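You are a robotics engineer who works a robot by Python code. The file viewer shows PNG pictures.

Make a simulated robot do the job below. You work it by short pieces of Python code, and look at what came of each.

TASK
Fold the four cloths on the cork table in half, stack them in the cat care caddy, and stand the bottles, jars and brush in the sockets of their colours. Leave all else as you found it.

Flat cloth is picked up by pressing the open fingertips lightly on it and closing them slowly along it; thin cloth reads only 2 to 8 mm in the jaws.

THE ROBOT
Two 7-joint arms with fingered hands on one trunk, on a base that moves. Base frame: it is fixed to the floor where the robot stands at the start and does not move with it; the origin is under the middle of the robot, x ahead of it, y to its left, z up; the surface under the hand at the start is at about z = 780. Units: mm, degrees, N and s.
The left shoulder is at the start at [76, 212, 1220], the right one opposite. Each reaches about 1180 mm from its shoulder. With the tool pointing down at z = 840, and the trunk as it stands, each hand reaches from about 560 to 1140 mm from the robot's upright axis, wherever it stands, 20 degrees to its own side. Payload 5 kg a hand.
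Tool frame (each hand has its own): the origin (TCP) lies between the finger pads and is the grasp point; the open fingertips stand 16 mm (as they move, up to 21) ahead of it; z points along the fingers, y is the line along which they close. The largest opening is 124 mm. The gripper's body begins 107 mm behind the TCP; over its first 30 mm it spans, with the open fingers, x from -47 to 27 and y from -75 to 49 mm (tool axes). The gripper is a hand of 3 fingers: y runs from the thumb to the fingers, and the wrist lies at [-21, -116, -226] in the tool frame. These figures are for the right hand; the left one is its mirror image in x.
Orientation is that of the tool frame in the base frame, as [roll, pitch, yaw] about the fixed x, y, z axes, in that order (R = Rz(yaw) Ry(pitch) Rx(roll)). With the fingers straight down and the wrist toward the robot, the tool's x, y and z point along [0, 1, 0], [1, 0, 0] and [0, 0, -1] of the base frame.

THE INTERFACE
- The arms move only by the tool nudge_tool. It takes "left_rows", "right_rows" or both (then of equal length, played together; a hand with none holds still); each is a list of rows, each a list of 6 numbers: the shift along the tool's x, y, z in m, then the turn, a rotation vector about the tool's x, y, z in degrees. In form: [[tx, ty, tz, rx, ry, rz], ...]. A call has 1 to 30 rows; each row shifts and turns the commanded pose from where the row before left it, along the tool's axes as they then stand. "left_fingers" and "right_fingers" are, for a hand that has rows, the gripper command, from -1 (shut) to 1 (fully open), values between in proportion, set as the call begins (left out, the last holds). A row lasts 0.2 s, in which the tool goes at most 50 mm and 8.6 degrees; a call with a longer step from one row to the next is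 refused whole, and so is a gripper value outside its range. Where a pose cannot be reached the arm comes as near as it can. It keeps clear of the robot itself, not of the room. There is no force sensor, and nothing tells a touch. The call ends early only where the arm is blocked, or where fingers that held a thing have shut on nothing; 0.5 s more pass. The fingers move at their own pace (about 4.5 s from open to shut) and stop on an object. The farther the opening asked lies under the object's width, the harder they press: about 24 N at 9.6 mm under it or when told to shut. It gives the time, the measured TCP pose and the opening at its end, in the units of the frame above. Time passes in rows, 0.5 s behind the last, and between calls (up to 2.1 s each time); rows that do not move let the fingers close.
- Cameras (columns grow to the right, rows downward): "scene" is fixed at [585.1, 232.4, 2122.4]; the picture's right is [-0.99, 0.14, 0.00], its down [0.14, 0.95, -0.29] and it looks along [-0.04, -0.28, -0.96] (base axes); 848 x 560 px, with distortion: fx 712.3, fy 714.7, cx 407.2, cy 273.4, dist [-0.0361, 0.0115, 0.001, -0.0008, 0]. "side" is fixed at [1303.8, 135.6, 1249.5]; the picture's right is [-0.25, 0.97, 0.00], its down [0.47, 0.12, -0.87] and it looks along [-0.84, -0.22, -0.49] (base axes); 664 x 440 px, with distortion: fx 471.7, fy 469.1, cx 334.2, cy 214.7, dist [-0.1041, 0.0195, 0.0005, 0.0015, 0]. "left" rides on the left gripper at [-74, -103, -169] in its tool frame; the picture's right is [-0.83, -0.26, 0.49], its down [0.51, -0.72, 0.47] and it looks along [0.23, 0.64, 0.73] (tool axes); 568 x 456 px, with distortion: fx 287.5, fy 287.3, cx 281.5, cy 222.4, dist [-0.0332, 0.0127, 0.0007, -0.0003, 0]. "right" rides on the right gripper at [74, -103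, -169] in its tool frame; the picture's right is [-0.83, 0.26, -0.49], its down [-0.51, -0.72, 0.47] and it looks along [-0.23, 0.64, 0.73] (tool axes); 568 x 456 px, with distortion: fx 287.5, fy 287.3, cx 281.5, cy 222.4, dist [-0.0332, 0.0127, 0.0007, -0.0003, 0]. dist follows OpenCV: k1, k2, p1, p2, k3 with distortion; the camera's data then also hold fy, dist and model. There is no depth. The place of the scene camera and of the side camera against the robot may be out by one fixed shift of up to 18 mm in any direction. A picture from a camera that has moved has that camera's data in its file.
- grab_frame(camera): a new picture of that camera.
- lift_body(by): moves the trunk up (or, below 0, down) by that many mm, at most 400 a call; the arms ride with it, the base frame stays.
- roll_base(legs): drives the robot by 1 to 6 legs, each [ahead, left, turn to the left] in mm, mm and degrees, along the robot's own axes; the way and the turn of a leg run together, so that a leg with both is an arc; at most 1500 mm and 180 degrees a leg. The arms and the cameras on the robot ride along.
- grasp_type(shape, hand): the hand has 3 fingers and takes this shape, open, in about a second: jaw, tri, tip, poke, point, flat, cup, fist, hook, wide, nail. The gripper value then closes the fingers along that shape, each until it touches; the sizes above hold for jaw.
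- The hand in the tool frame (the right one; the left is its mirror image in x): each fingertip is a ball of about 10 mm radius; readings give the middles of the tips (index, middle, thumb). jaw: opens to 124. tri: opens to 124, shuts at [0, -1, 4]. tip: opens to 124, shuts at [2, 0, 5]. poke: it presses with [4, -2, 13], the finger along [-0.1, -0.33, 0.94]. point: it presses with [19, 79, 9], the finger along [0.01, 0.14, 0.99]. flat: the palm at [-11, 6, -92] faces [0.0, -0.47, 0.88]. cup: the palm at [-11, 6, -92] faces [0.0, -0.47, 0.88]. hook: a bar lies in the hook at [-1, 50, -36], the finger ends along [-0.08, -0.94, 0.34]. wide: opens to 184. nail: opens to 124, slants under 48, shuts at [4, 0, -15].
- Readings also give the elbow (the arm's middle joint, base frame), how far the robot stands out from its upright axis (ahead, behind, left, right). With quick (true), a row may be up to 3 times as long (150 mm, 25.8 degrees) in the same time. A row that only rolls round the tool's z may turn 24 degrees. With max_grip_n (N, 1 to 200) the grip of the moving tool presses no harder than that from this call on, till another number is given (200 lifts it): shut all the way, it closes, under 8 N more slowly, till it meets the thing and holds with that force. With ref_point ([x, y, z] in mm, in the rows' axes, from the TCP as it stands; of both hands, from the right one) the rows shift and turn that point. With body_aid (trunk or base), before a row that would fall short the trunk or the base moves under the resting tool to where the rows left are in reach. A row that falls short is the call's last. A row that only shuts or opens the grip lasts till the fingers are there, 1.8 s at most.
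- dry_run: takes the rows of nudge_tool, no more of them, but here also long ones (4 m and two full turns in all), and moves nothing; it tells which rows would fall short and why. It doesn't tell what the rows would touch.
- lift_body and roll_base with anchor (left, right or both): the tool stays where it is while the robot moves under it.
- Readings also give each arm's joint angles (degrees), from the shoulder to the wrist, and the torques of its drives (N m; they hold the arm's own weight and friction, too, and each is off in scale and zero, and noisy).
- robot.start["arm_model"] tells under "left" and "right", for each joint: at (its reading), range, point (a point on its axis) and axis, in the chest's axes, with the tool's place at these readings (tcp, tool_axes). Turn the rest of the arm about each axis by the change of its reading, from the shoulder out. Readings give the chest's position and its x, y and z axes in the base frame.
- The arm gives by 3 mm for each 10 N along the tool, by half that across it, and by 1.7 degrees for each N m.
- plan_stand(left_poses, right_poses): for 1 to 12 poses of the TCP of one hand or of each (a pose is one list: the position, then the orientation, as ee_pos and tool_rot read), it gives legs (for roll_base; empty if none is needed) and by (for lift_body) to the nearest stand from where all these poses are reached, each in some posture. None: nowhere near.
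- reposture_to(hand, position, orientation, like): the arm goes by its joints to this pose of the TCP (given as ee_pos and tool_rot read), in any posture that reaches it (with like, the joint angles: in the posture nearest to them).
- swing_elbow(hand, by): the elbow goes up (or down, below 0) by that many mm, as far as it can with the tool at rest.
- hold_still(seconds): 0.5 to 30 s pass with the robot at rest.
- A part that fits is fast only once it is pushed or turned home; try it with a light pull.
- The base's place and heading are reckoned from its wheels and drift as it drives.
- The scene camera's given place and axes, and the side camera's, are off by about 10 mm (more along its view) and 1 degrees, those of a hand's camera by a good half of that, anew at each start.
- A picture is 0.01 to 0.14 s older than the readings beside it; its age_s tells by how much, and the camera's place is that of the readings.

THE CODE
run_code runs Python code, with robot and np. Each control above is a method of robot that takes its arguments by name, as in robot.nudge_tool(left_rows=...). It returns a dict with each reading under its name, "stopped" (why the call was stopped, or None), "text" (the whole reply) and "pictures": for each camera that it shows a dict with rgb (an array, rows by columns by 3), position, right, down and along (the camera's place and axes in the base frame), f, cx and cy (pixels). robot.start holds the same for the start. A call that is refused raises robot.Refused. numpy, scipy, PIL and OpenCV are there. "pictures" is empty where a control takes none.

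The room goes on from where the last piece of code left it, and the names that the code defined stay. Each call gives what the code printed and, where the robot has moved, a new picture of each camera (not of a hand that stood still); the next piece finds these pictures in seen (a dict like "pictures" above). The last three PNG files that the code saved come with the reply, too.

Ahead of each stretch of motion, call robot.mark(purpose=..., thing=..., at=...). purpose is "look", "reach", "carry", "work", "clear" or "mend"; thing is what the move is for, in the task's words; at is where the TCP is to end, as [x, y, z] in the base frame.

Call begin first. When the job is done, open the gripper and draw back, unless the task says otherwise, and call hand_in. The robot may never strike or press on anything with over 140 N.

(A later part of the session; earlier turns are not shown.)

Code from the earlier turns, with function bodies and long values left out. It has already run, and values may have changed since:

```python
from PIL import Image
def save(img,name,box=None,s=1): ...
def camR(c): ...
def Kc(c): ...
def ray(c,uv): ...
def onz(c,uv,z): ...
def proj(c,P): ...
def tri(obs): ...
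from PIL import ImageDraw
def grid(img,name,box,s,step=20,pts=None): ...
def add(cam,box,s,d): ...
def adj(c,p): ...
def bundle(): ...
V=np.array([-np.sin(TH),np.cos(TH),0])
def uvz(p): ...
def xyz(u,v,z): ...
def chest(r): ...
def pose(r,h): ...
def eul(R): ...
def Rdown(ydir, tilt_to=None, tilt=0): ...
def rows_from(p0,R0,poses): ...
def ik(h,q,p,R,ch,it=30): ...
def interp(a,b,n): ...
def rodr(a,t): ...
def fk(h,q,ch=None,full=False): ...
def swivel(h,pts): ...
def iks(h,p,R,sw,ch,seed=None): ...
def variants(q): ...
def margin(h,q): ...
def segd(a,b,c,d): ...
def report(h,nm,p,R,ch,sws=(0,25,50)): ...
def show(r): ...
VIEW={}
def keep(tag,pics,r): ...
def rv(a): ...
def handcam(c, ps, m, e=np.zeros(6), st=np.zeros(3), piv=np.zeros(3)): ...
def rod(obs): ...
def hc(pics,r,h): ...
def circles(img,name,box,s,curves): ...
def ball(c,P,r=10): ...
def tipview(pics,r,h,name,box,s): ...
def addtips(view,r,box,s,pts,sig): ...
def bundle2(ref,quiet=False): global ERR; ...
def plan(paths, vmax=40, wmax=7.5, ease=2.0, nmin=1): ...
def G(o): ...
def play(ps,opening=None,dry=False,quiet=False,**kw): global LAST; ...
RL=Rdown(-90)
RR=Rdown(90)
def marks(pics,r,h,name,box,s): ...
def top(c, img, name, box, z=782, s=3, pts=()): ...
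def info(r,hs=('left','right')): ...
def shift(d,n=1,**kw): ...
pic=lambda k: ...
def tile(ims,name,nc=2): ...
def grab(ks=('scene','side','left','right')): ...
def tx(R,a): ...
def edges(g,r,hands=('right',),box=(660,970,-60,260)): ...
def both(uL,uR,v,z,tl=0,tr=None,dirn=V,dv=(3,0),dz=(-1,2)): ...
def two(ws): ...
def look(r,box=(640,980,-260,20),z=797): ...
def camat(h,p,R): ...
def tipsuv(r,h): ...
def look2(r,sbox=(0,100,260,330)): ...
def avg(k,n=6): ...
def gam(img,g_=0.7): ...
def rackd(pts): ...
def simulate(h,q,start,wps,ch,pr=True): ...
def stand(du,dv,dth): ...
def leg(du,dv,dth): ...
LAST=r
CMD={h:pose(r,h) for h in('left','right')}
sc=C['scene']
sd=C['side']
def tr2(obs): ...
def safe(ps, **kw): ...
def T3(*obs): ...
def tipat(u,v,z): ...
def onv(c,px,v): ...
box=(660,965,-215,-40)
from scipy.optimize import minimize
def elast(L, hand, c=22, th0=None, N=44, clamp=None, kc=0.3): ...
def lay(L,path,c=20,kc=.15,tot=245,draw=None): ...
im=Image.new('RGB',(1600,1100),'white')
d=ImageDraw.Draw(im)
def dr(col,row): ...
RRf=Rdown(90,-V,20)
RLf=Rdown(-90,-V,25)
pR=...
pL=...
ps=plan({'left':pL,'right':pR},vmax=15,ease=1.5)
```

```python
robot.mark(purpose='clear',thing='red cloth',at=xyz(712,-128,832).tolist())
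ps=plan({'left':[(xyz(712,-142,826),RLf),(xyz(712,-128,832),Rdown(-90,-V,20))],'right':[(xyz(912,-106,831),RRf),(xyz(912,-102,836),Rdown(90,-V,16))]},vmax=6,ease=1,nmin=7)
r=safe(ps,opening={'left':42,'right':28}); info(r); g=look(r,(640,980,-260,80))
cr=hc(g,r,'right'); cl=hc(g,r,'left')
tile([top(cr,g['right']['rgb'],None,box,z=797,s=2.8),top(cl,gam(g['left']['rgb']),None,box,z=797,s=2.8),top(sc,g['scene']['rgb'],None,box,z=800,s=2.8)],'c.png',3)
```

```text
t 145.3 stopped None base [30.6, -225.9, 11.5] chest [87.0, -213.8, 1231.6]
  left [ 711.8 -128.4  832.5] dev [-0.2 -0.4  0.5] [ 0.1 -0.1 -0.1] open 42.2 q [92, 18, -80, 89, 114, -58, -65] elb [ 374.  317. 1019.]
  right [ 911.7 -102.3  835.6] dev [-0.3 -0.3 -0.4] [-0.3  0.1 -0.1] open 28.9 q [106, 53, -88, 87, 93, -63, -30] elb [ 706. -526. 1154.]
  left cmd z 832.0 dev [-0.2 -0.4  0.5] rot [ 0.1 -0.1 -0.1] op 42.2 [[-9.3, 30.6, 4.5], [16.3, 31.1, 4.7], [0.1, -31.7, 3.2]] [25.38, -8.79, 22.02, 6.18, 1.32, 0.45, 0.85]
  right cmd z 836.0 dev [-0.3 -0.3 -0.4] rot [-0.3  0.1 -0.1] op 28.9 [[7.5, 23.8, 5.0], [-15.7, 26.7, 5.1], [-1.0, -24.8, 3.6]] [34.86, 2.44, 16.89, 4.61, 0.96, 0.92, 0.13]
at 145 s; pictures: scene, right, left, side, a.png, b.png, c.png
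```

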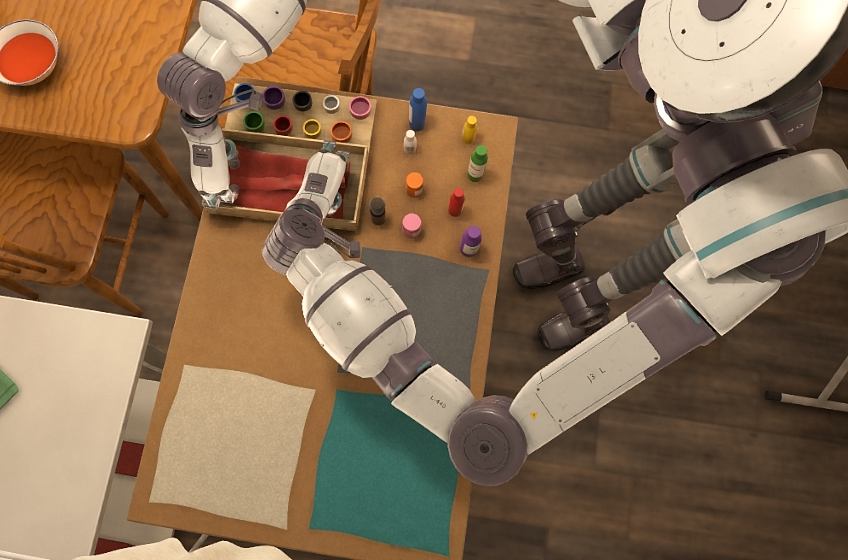

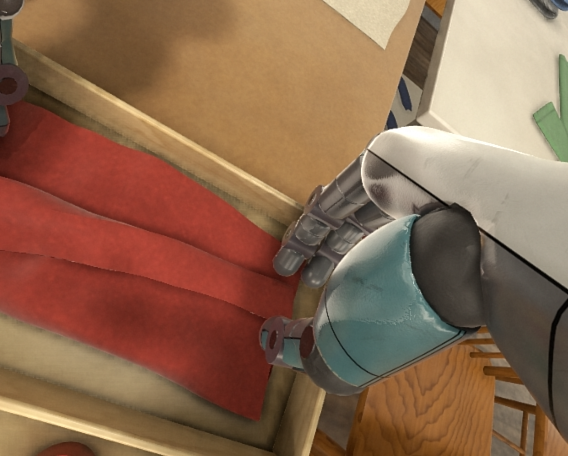

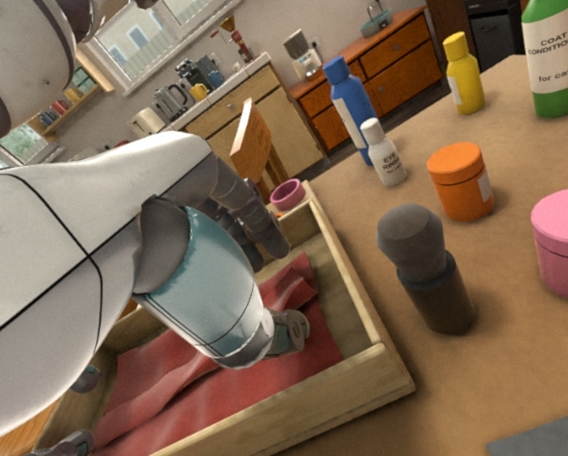

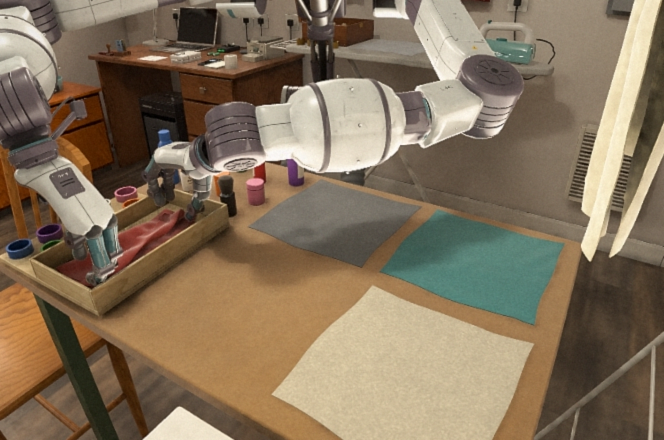

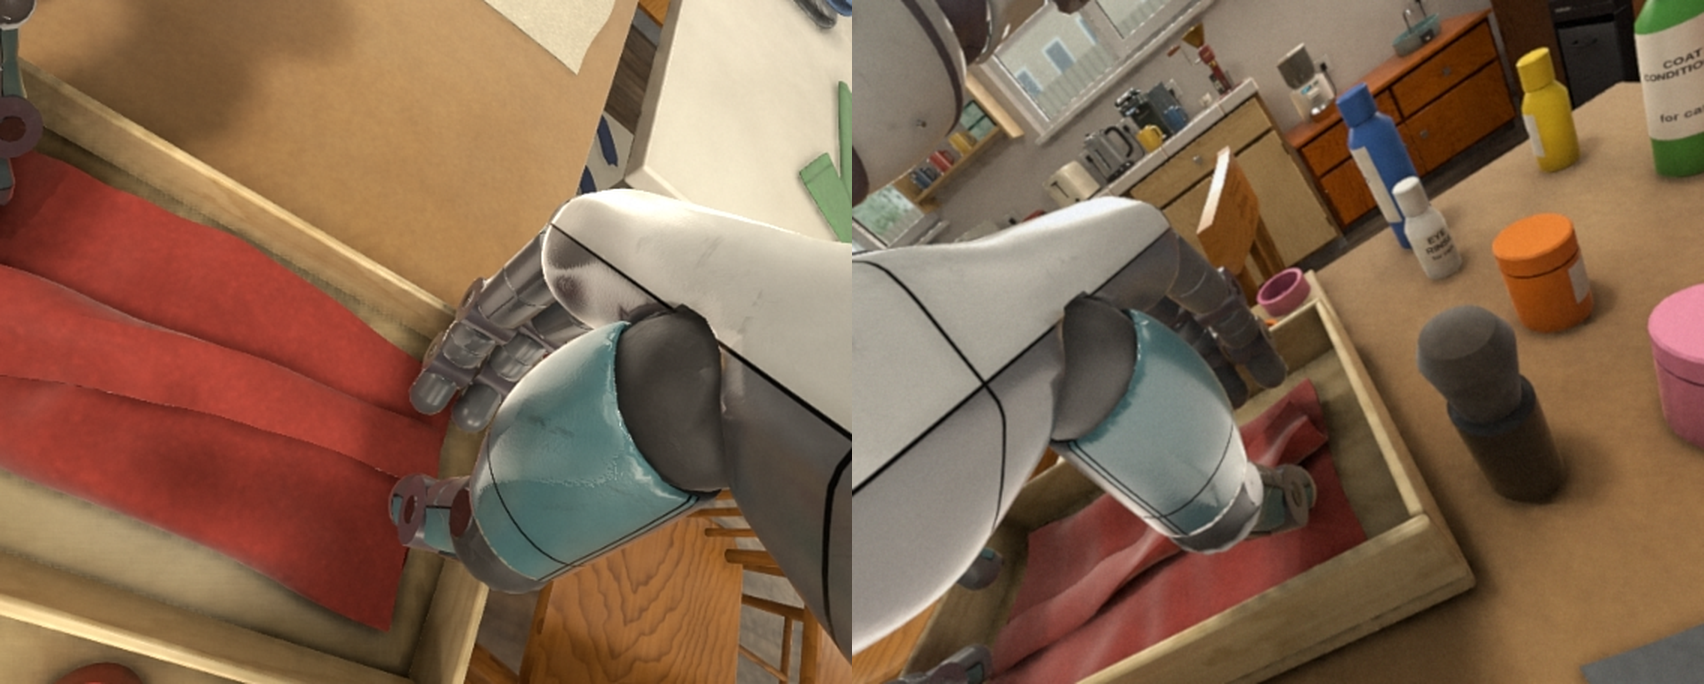

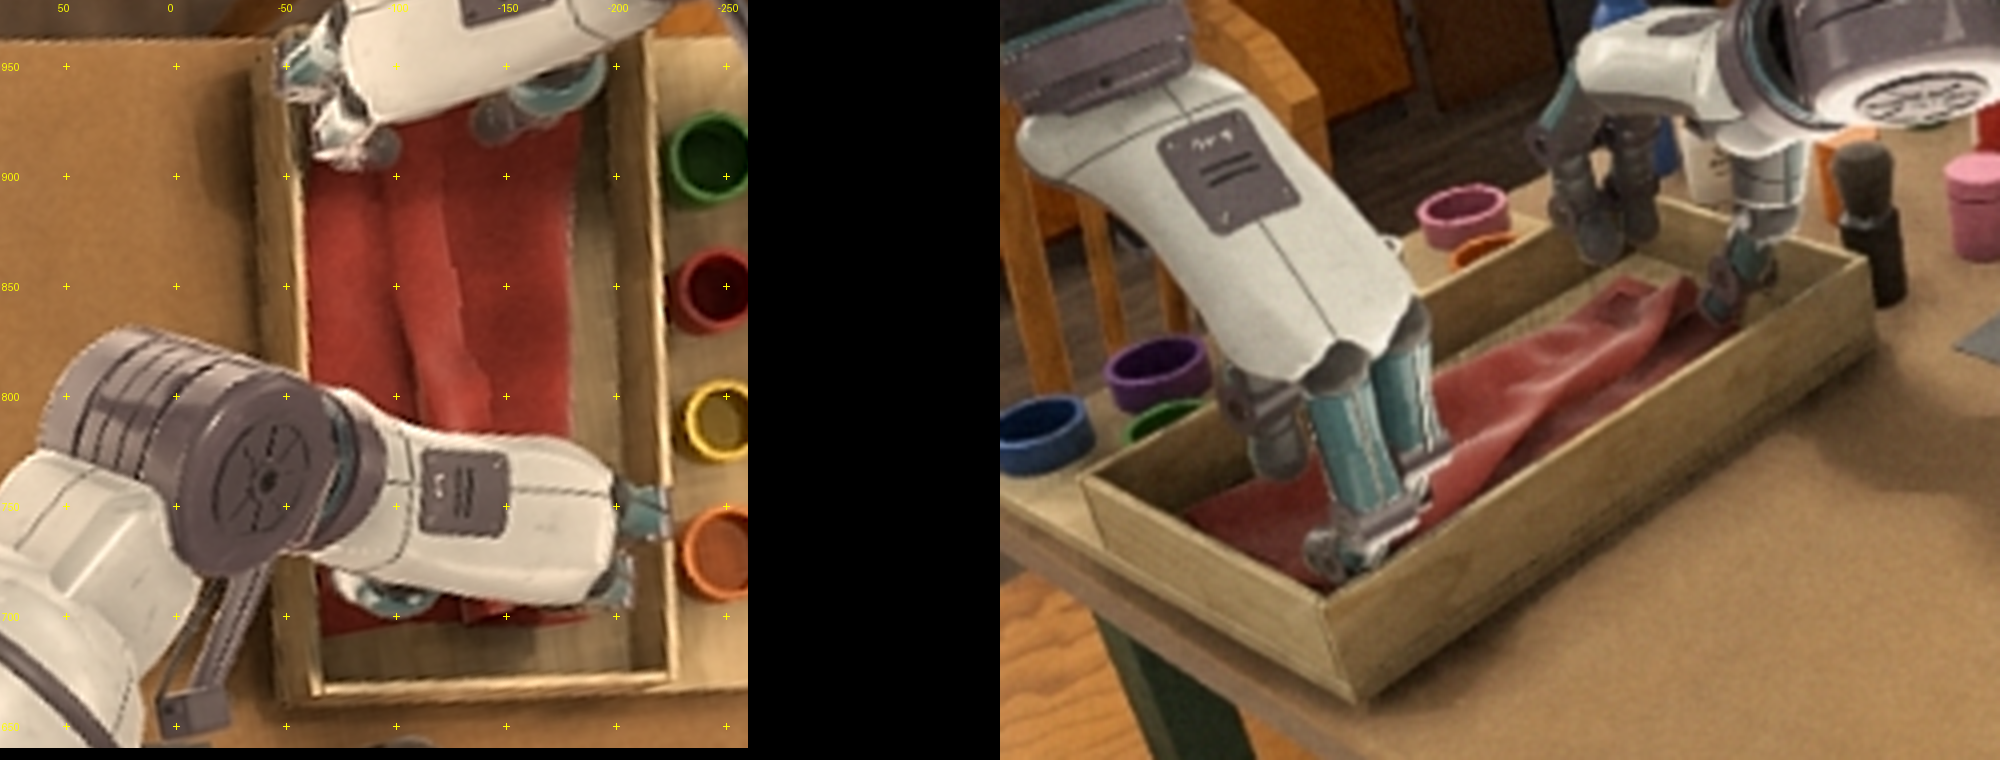

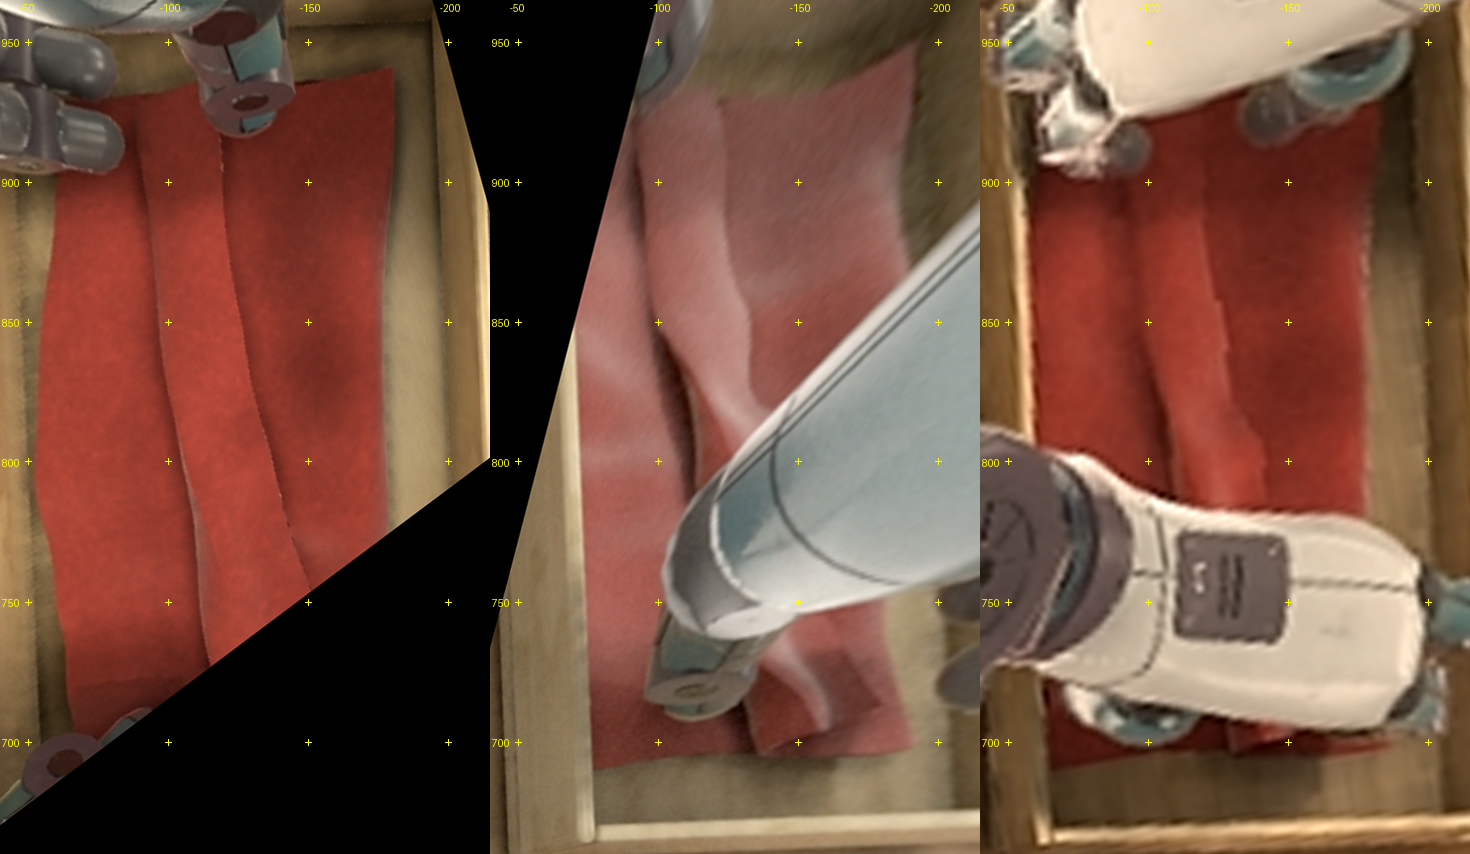

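```python
g={k:avg(k,4) for k in ('scene','side','left','right')}
cr=hc(g,r,'right'); cl=hc(g,r,'left')
bx=(640,985,-350,-20)
tile([top(sc,g['scene']['rgb'],None,bx,z=830,s=2.8),top(sc,g['scene']['rgb'],None,bx,z=809,s=2.8)],'a.png')
save(gam(g['left']['rgb']),'b.png',(60,220,400,456),5)
save(g['side']['rgb'],'c.png',(30,180,240,320),8)
```

```text
at 145 s; pictures: a.png, b.png, c.png
```

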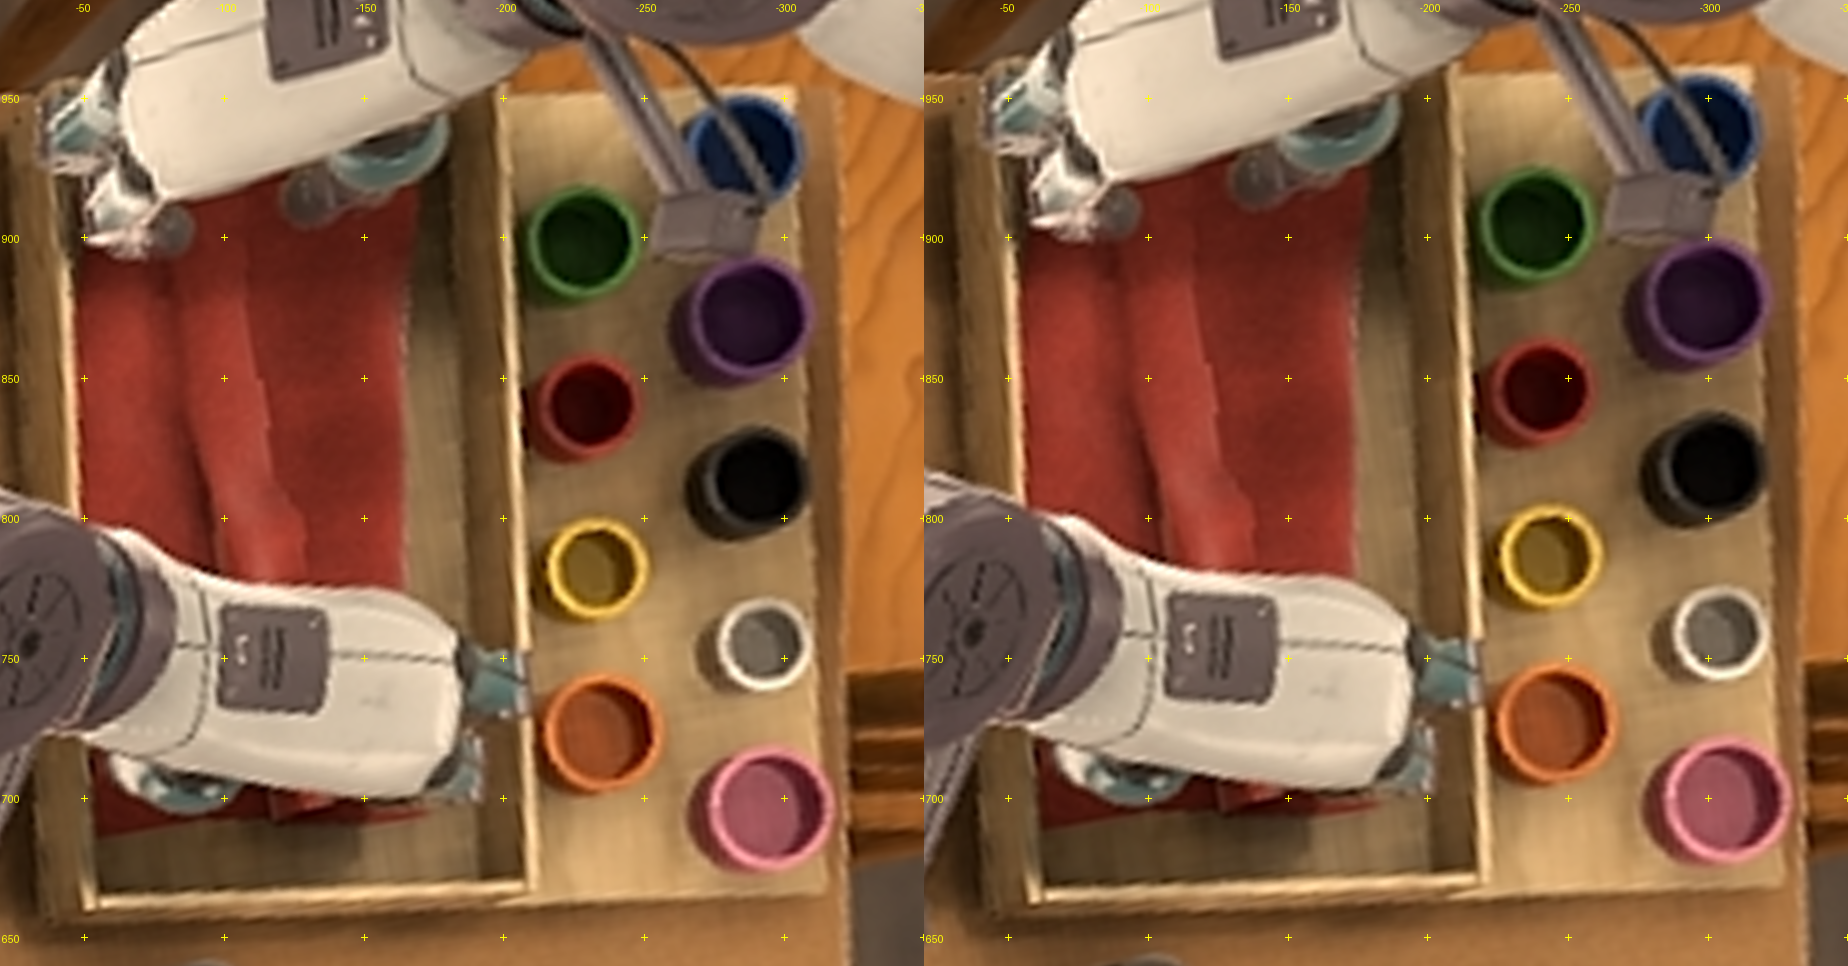

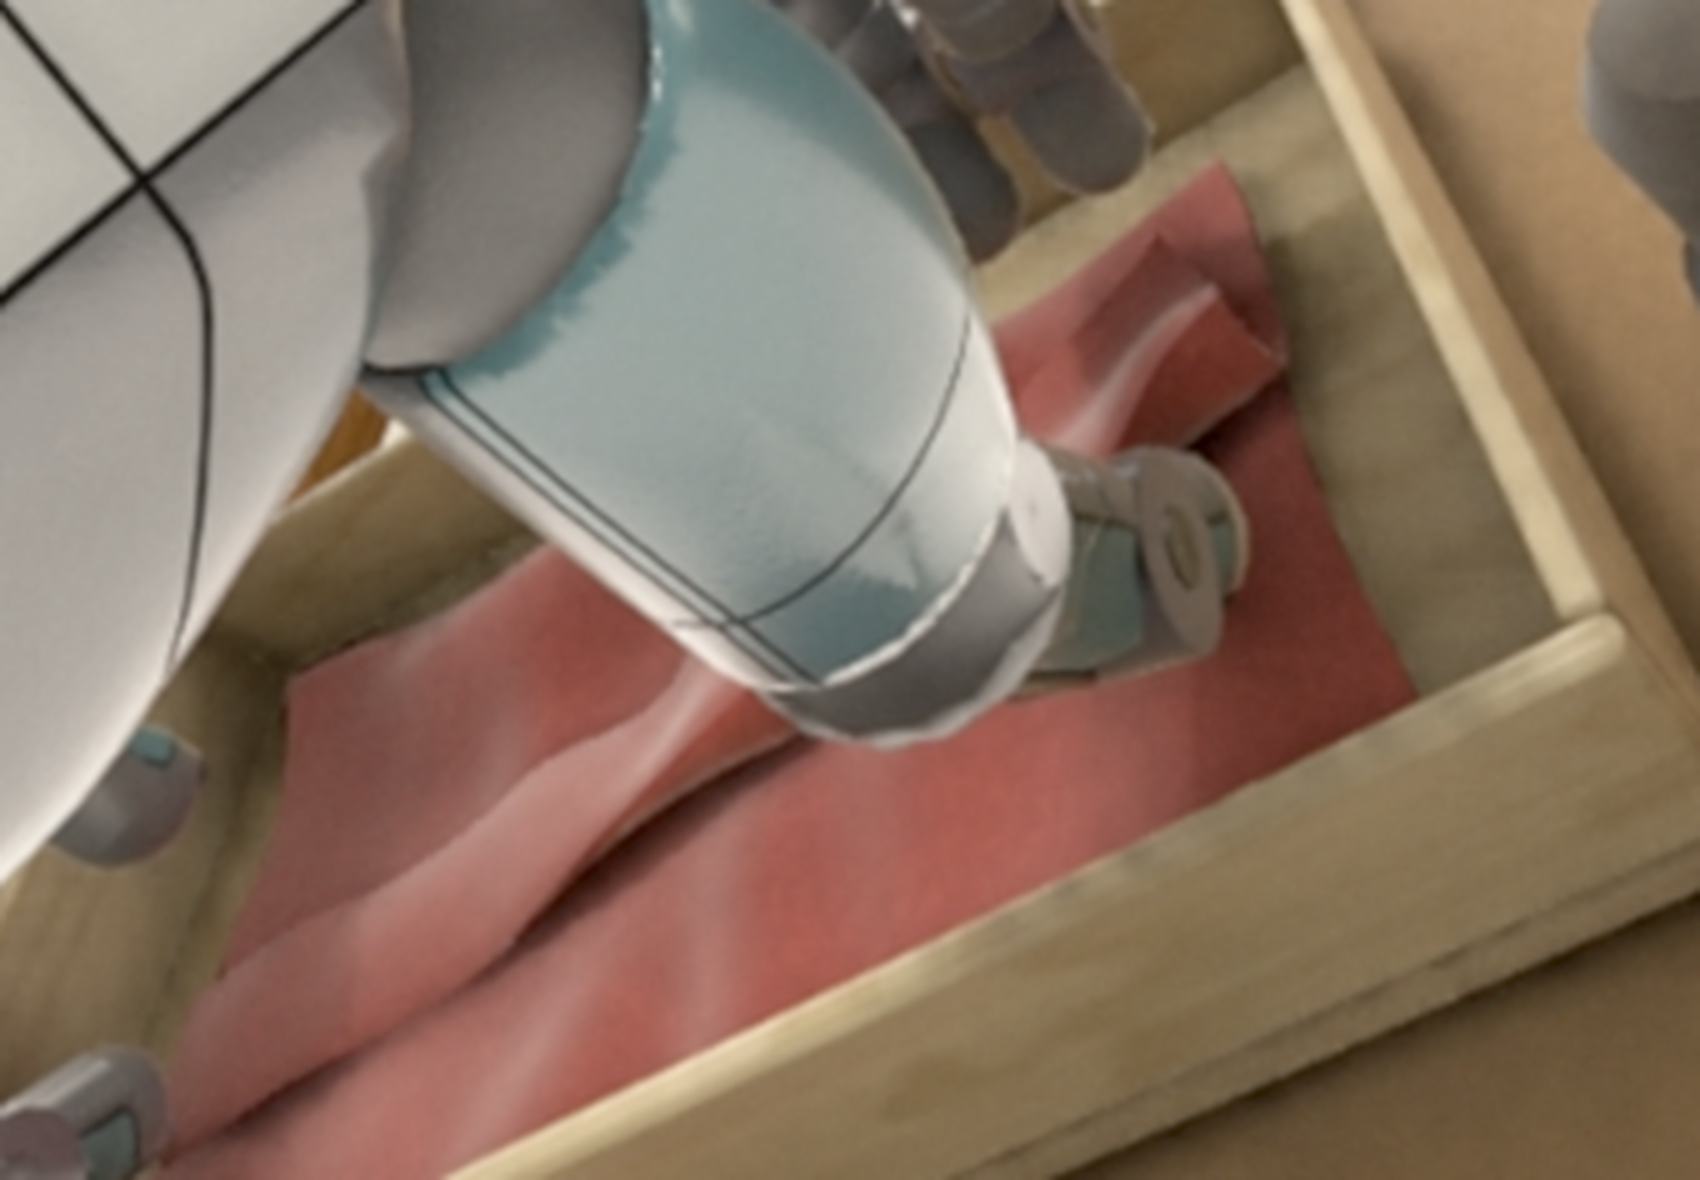

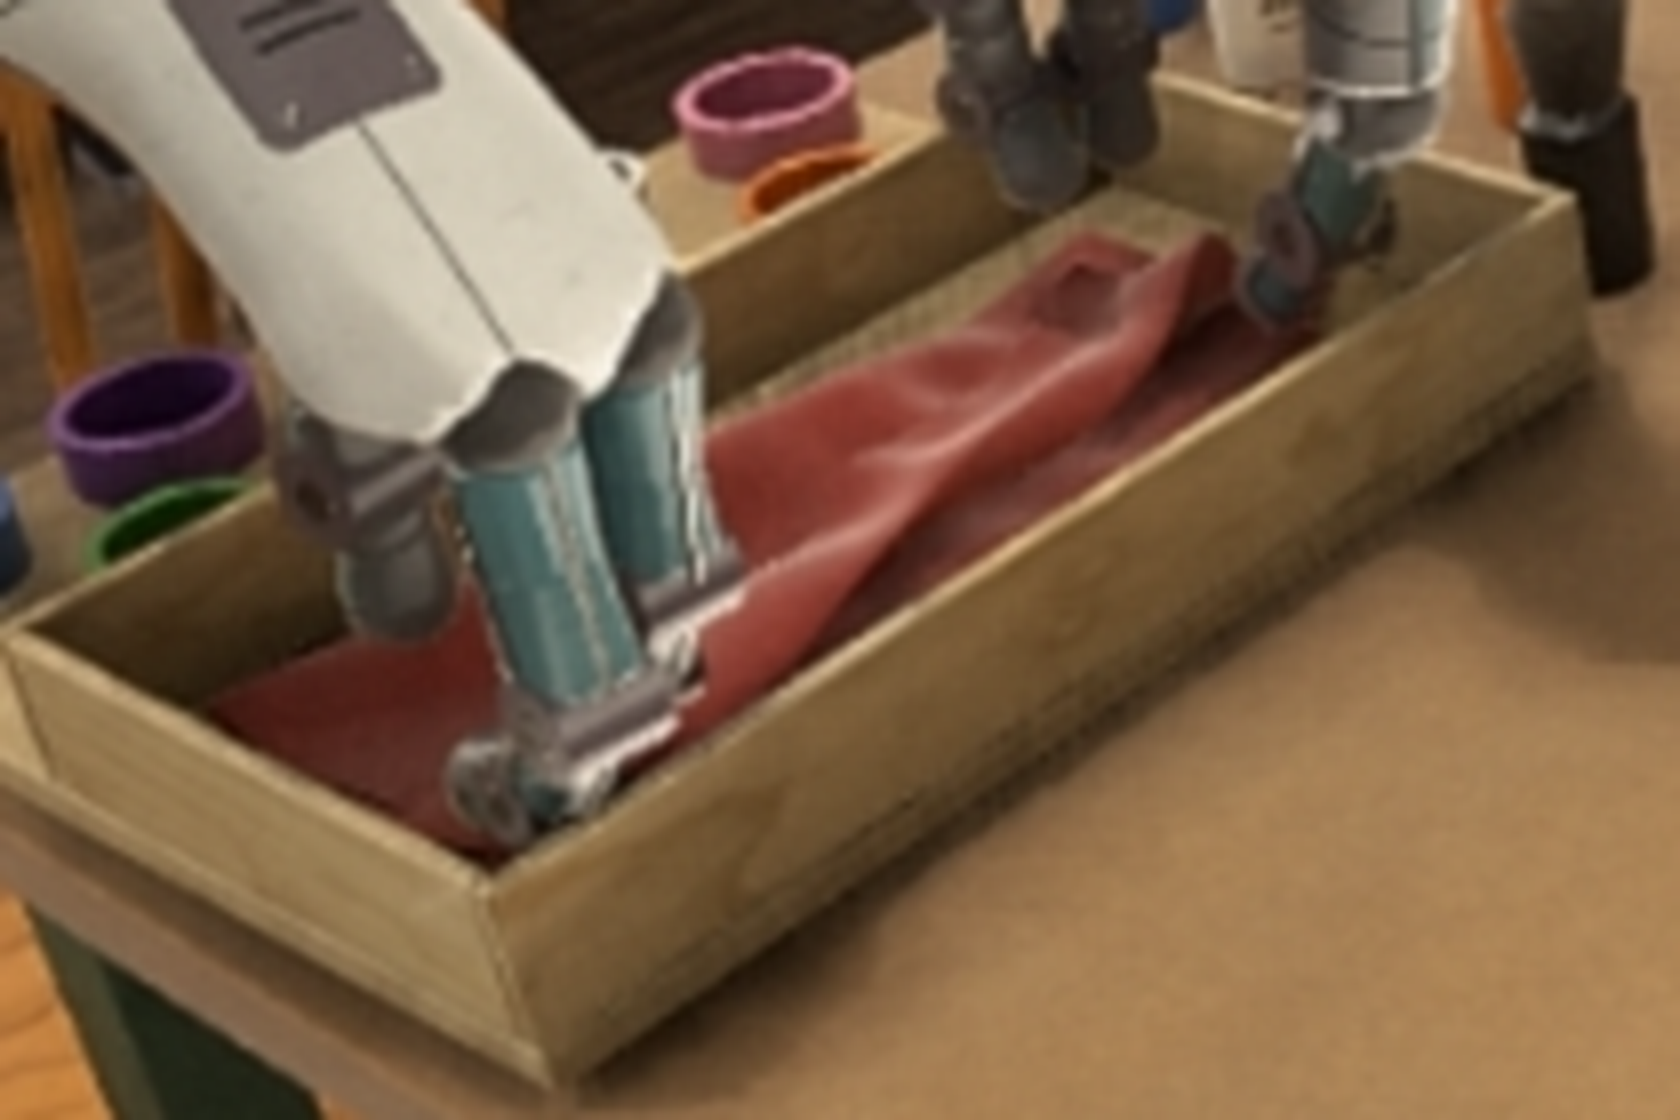

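```python
print(list(VIEW.keys()))
tpR=np.array([19,79,9.])
def ptR(u,v,z,R=RR): return (xyz(u,v,z)-R@tpR,R)
pL=[(xyz(712,-126,875),Rdown(-90,-V,16)),(xyz(690,-70,925),Rdown(-90,-V,8)),(xyz(600,40,935),RL),(xyz(470,100,920),RL)]
pR=[(xyz(912,-112,872),Rdown(90,-V,12)),(xyz(900,-160,900),Rdown(90,-V,6)),(xyz(830,-235,895),RR),ptR(722,-186,872)]
ps=plan({'left':pL,'right':pR},vmax=36)
for h,q0,pp in (('left',[92,18,-80,89,114,-58,-65],pL),('right',[106,53,-88,87,93,-63,-30],pR+[ptR(722,-186,801),ptR(722,-105,801),ptR(922,-85,801)])):
    simulate(h,np.array(q0,float),CMD[h],[(str(i),w) for i,w in enumerate(pp)],chest(LAST))
play(ps,dry=True)
```

```text
['left', 'right', 'left1', 'right1', 'left2', 'right2', 'left3', 'right3']
left 0 [ 97.  18. -81.  92. 112. -59. -59.] err 0.0 elbow [ 387.  324. 1054.] rack 276
left 1 [104.  23. -82.  98. 111. -63. -52.] err 0.0 elbow [ 373.  362. 1110.] rack 222
left 2 [107.  38. -83. 111. 109. -68. -51.] err 0.0 elbow [ 278.  436. 1144.] rack 176
left 3 [103.  56. -83. 126. 109. -67. -54.] err 0.0 elbow [ 138.  483. 1148.] rack 179
right 0 [107.  56. -86.  90.  96. -63. -32.] err 0.0 elbow [ 697. -550. 1164.] rack 670
right 1 [105.  64. -83.  95. 102. -60. -36.] err 0.0 elbow [ 665. -612. 1172.] rack 701
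right 2 [101.  78. -82. 108. 107. -52. -41.] err 0.0 elbow [ 592. -704. 1187.] rack 774
right 3 [ 98.  87. -84. 121. 103. -46. -38.] err 0.1 elbow [ 537. -749. 1205.] rack 865
right 4 [ 93.  85. -88. 118. 101. -39. -41.] err 0.0 elbow [ 551. -739. 1189.] rack 893
right 5 [ 95.  76. -88. 118.  92. -40. -27.] err 0.0 elbow [ 600. -692. 1163.] rack 812
right 6 [ 98.  62. -83.  85. 110. -51. -51.] err 0.0 elbow [ 668. -596. 1134.] rack 799
dry 14 every row is in reach
at 145 s; pictures: scene, side
```

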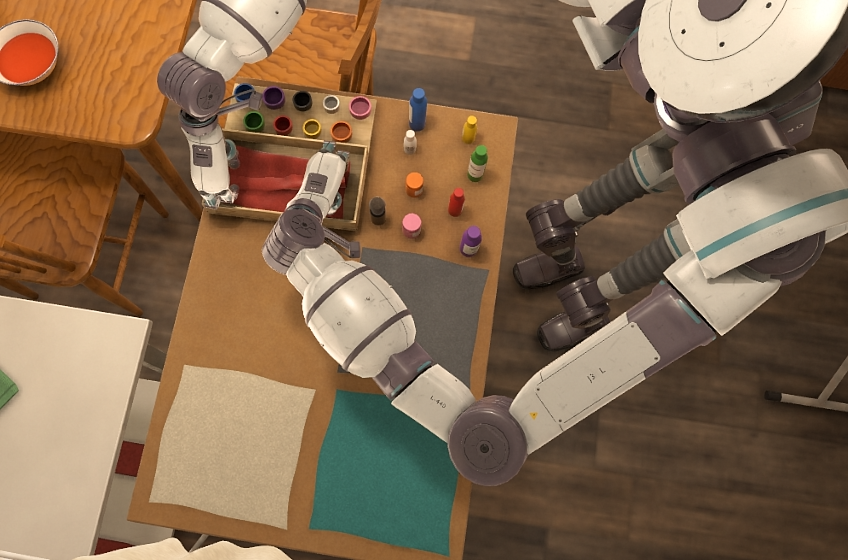

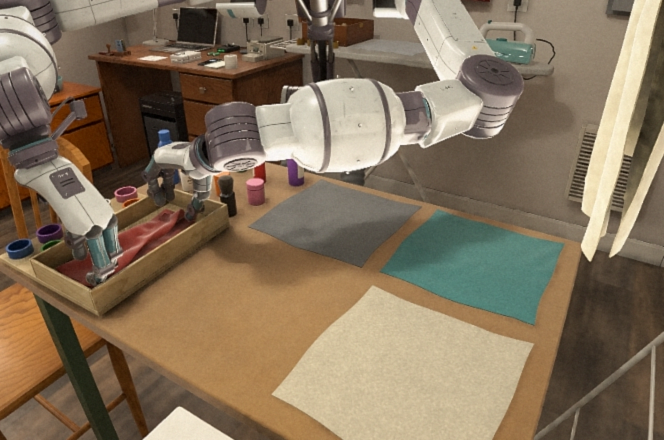

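```python
robot.mark(purpose='mend',thing='red cloth',at=pR[-1][0].tolist())
r=safe(ps,opening={'left':50})
r=robot.grasp_type(shape='point',hand='right'); LAST=r; info(r)
g={k:avg(k,4) for k in ('scene','side','right')}
cr=hc(g,r,'right')
box=(660,965,-215,-35)
tile([top(cr,g['right']['rgb'],None,box,z=800,s=3),top(sc,g['scene']['rgb'],None,box,z=800,s=3),top(sd,g['side']['rgb'],None,box,z=800,s=3)],'c.png',3)
save(g['right']['rgb'],'a.png',None,2.5); save(g['side']['rgb'],'b.png',(30,130,250,320),6)
```

```text
t 148.7 stopped None base [30.6, -225.9, 11.5] chest [87.5, -213.7, 1231.6]
  left [470.3  99.7 920.2] dev [ 0.3 -0.3  0.2] [-0.   0.  -0.1] open 48.6 q [104, 56, -84, 126, 109, -66, -54] elb [ 139.  484. 1152.]
  right [ 741.1 -264.6  880.7] dev [ 0.1  0.4 -0.3] [-0.1 -0.   0.1] open 27.7 q [97, 87, -84, 121, 103, -46, -38] elb [ 538. -750. 1205.]
  left cmd z 920.0 dev [ 0.4 -0.5  0.4] rot [ 0.1 -0.  -0.1] op 48.6 [[-9.1, 34.7, 4.3], [15.7, 34.9, 6.0], [-0.8, -35.0, 3.3]] [18.39, -0.96, 18.89, 0.88, 0.87, 0.4, 0.8]
  right cmd z 881.0 dev [0.1 0.4 0. ] rot [-0.1  0.  -0. ] op 0.0 [[20.2, 81.7, -2.8], [-13.9, -10.0, -63.3], [23.6, 40.1, -33.0]] [15.73, 11.15, 14.87, 4.21, 0.88, 0.78, 0.22]
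at 150 s; pictures: scene, right, left, side, c.png, a.png, b.png
```

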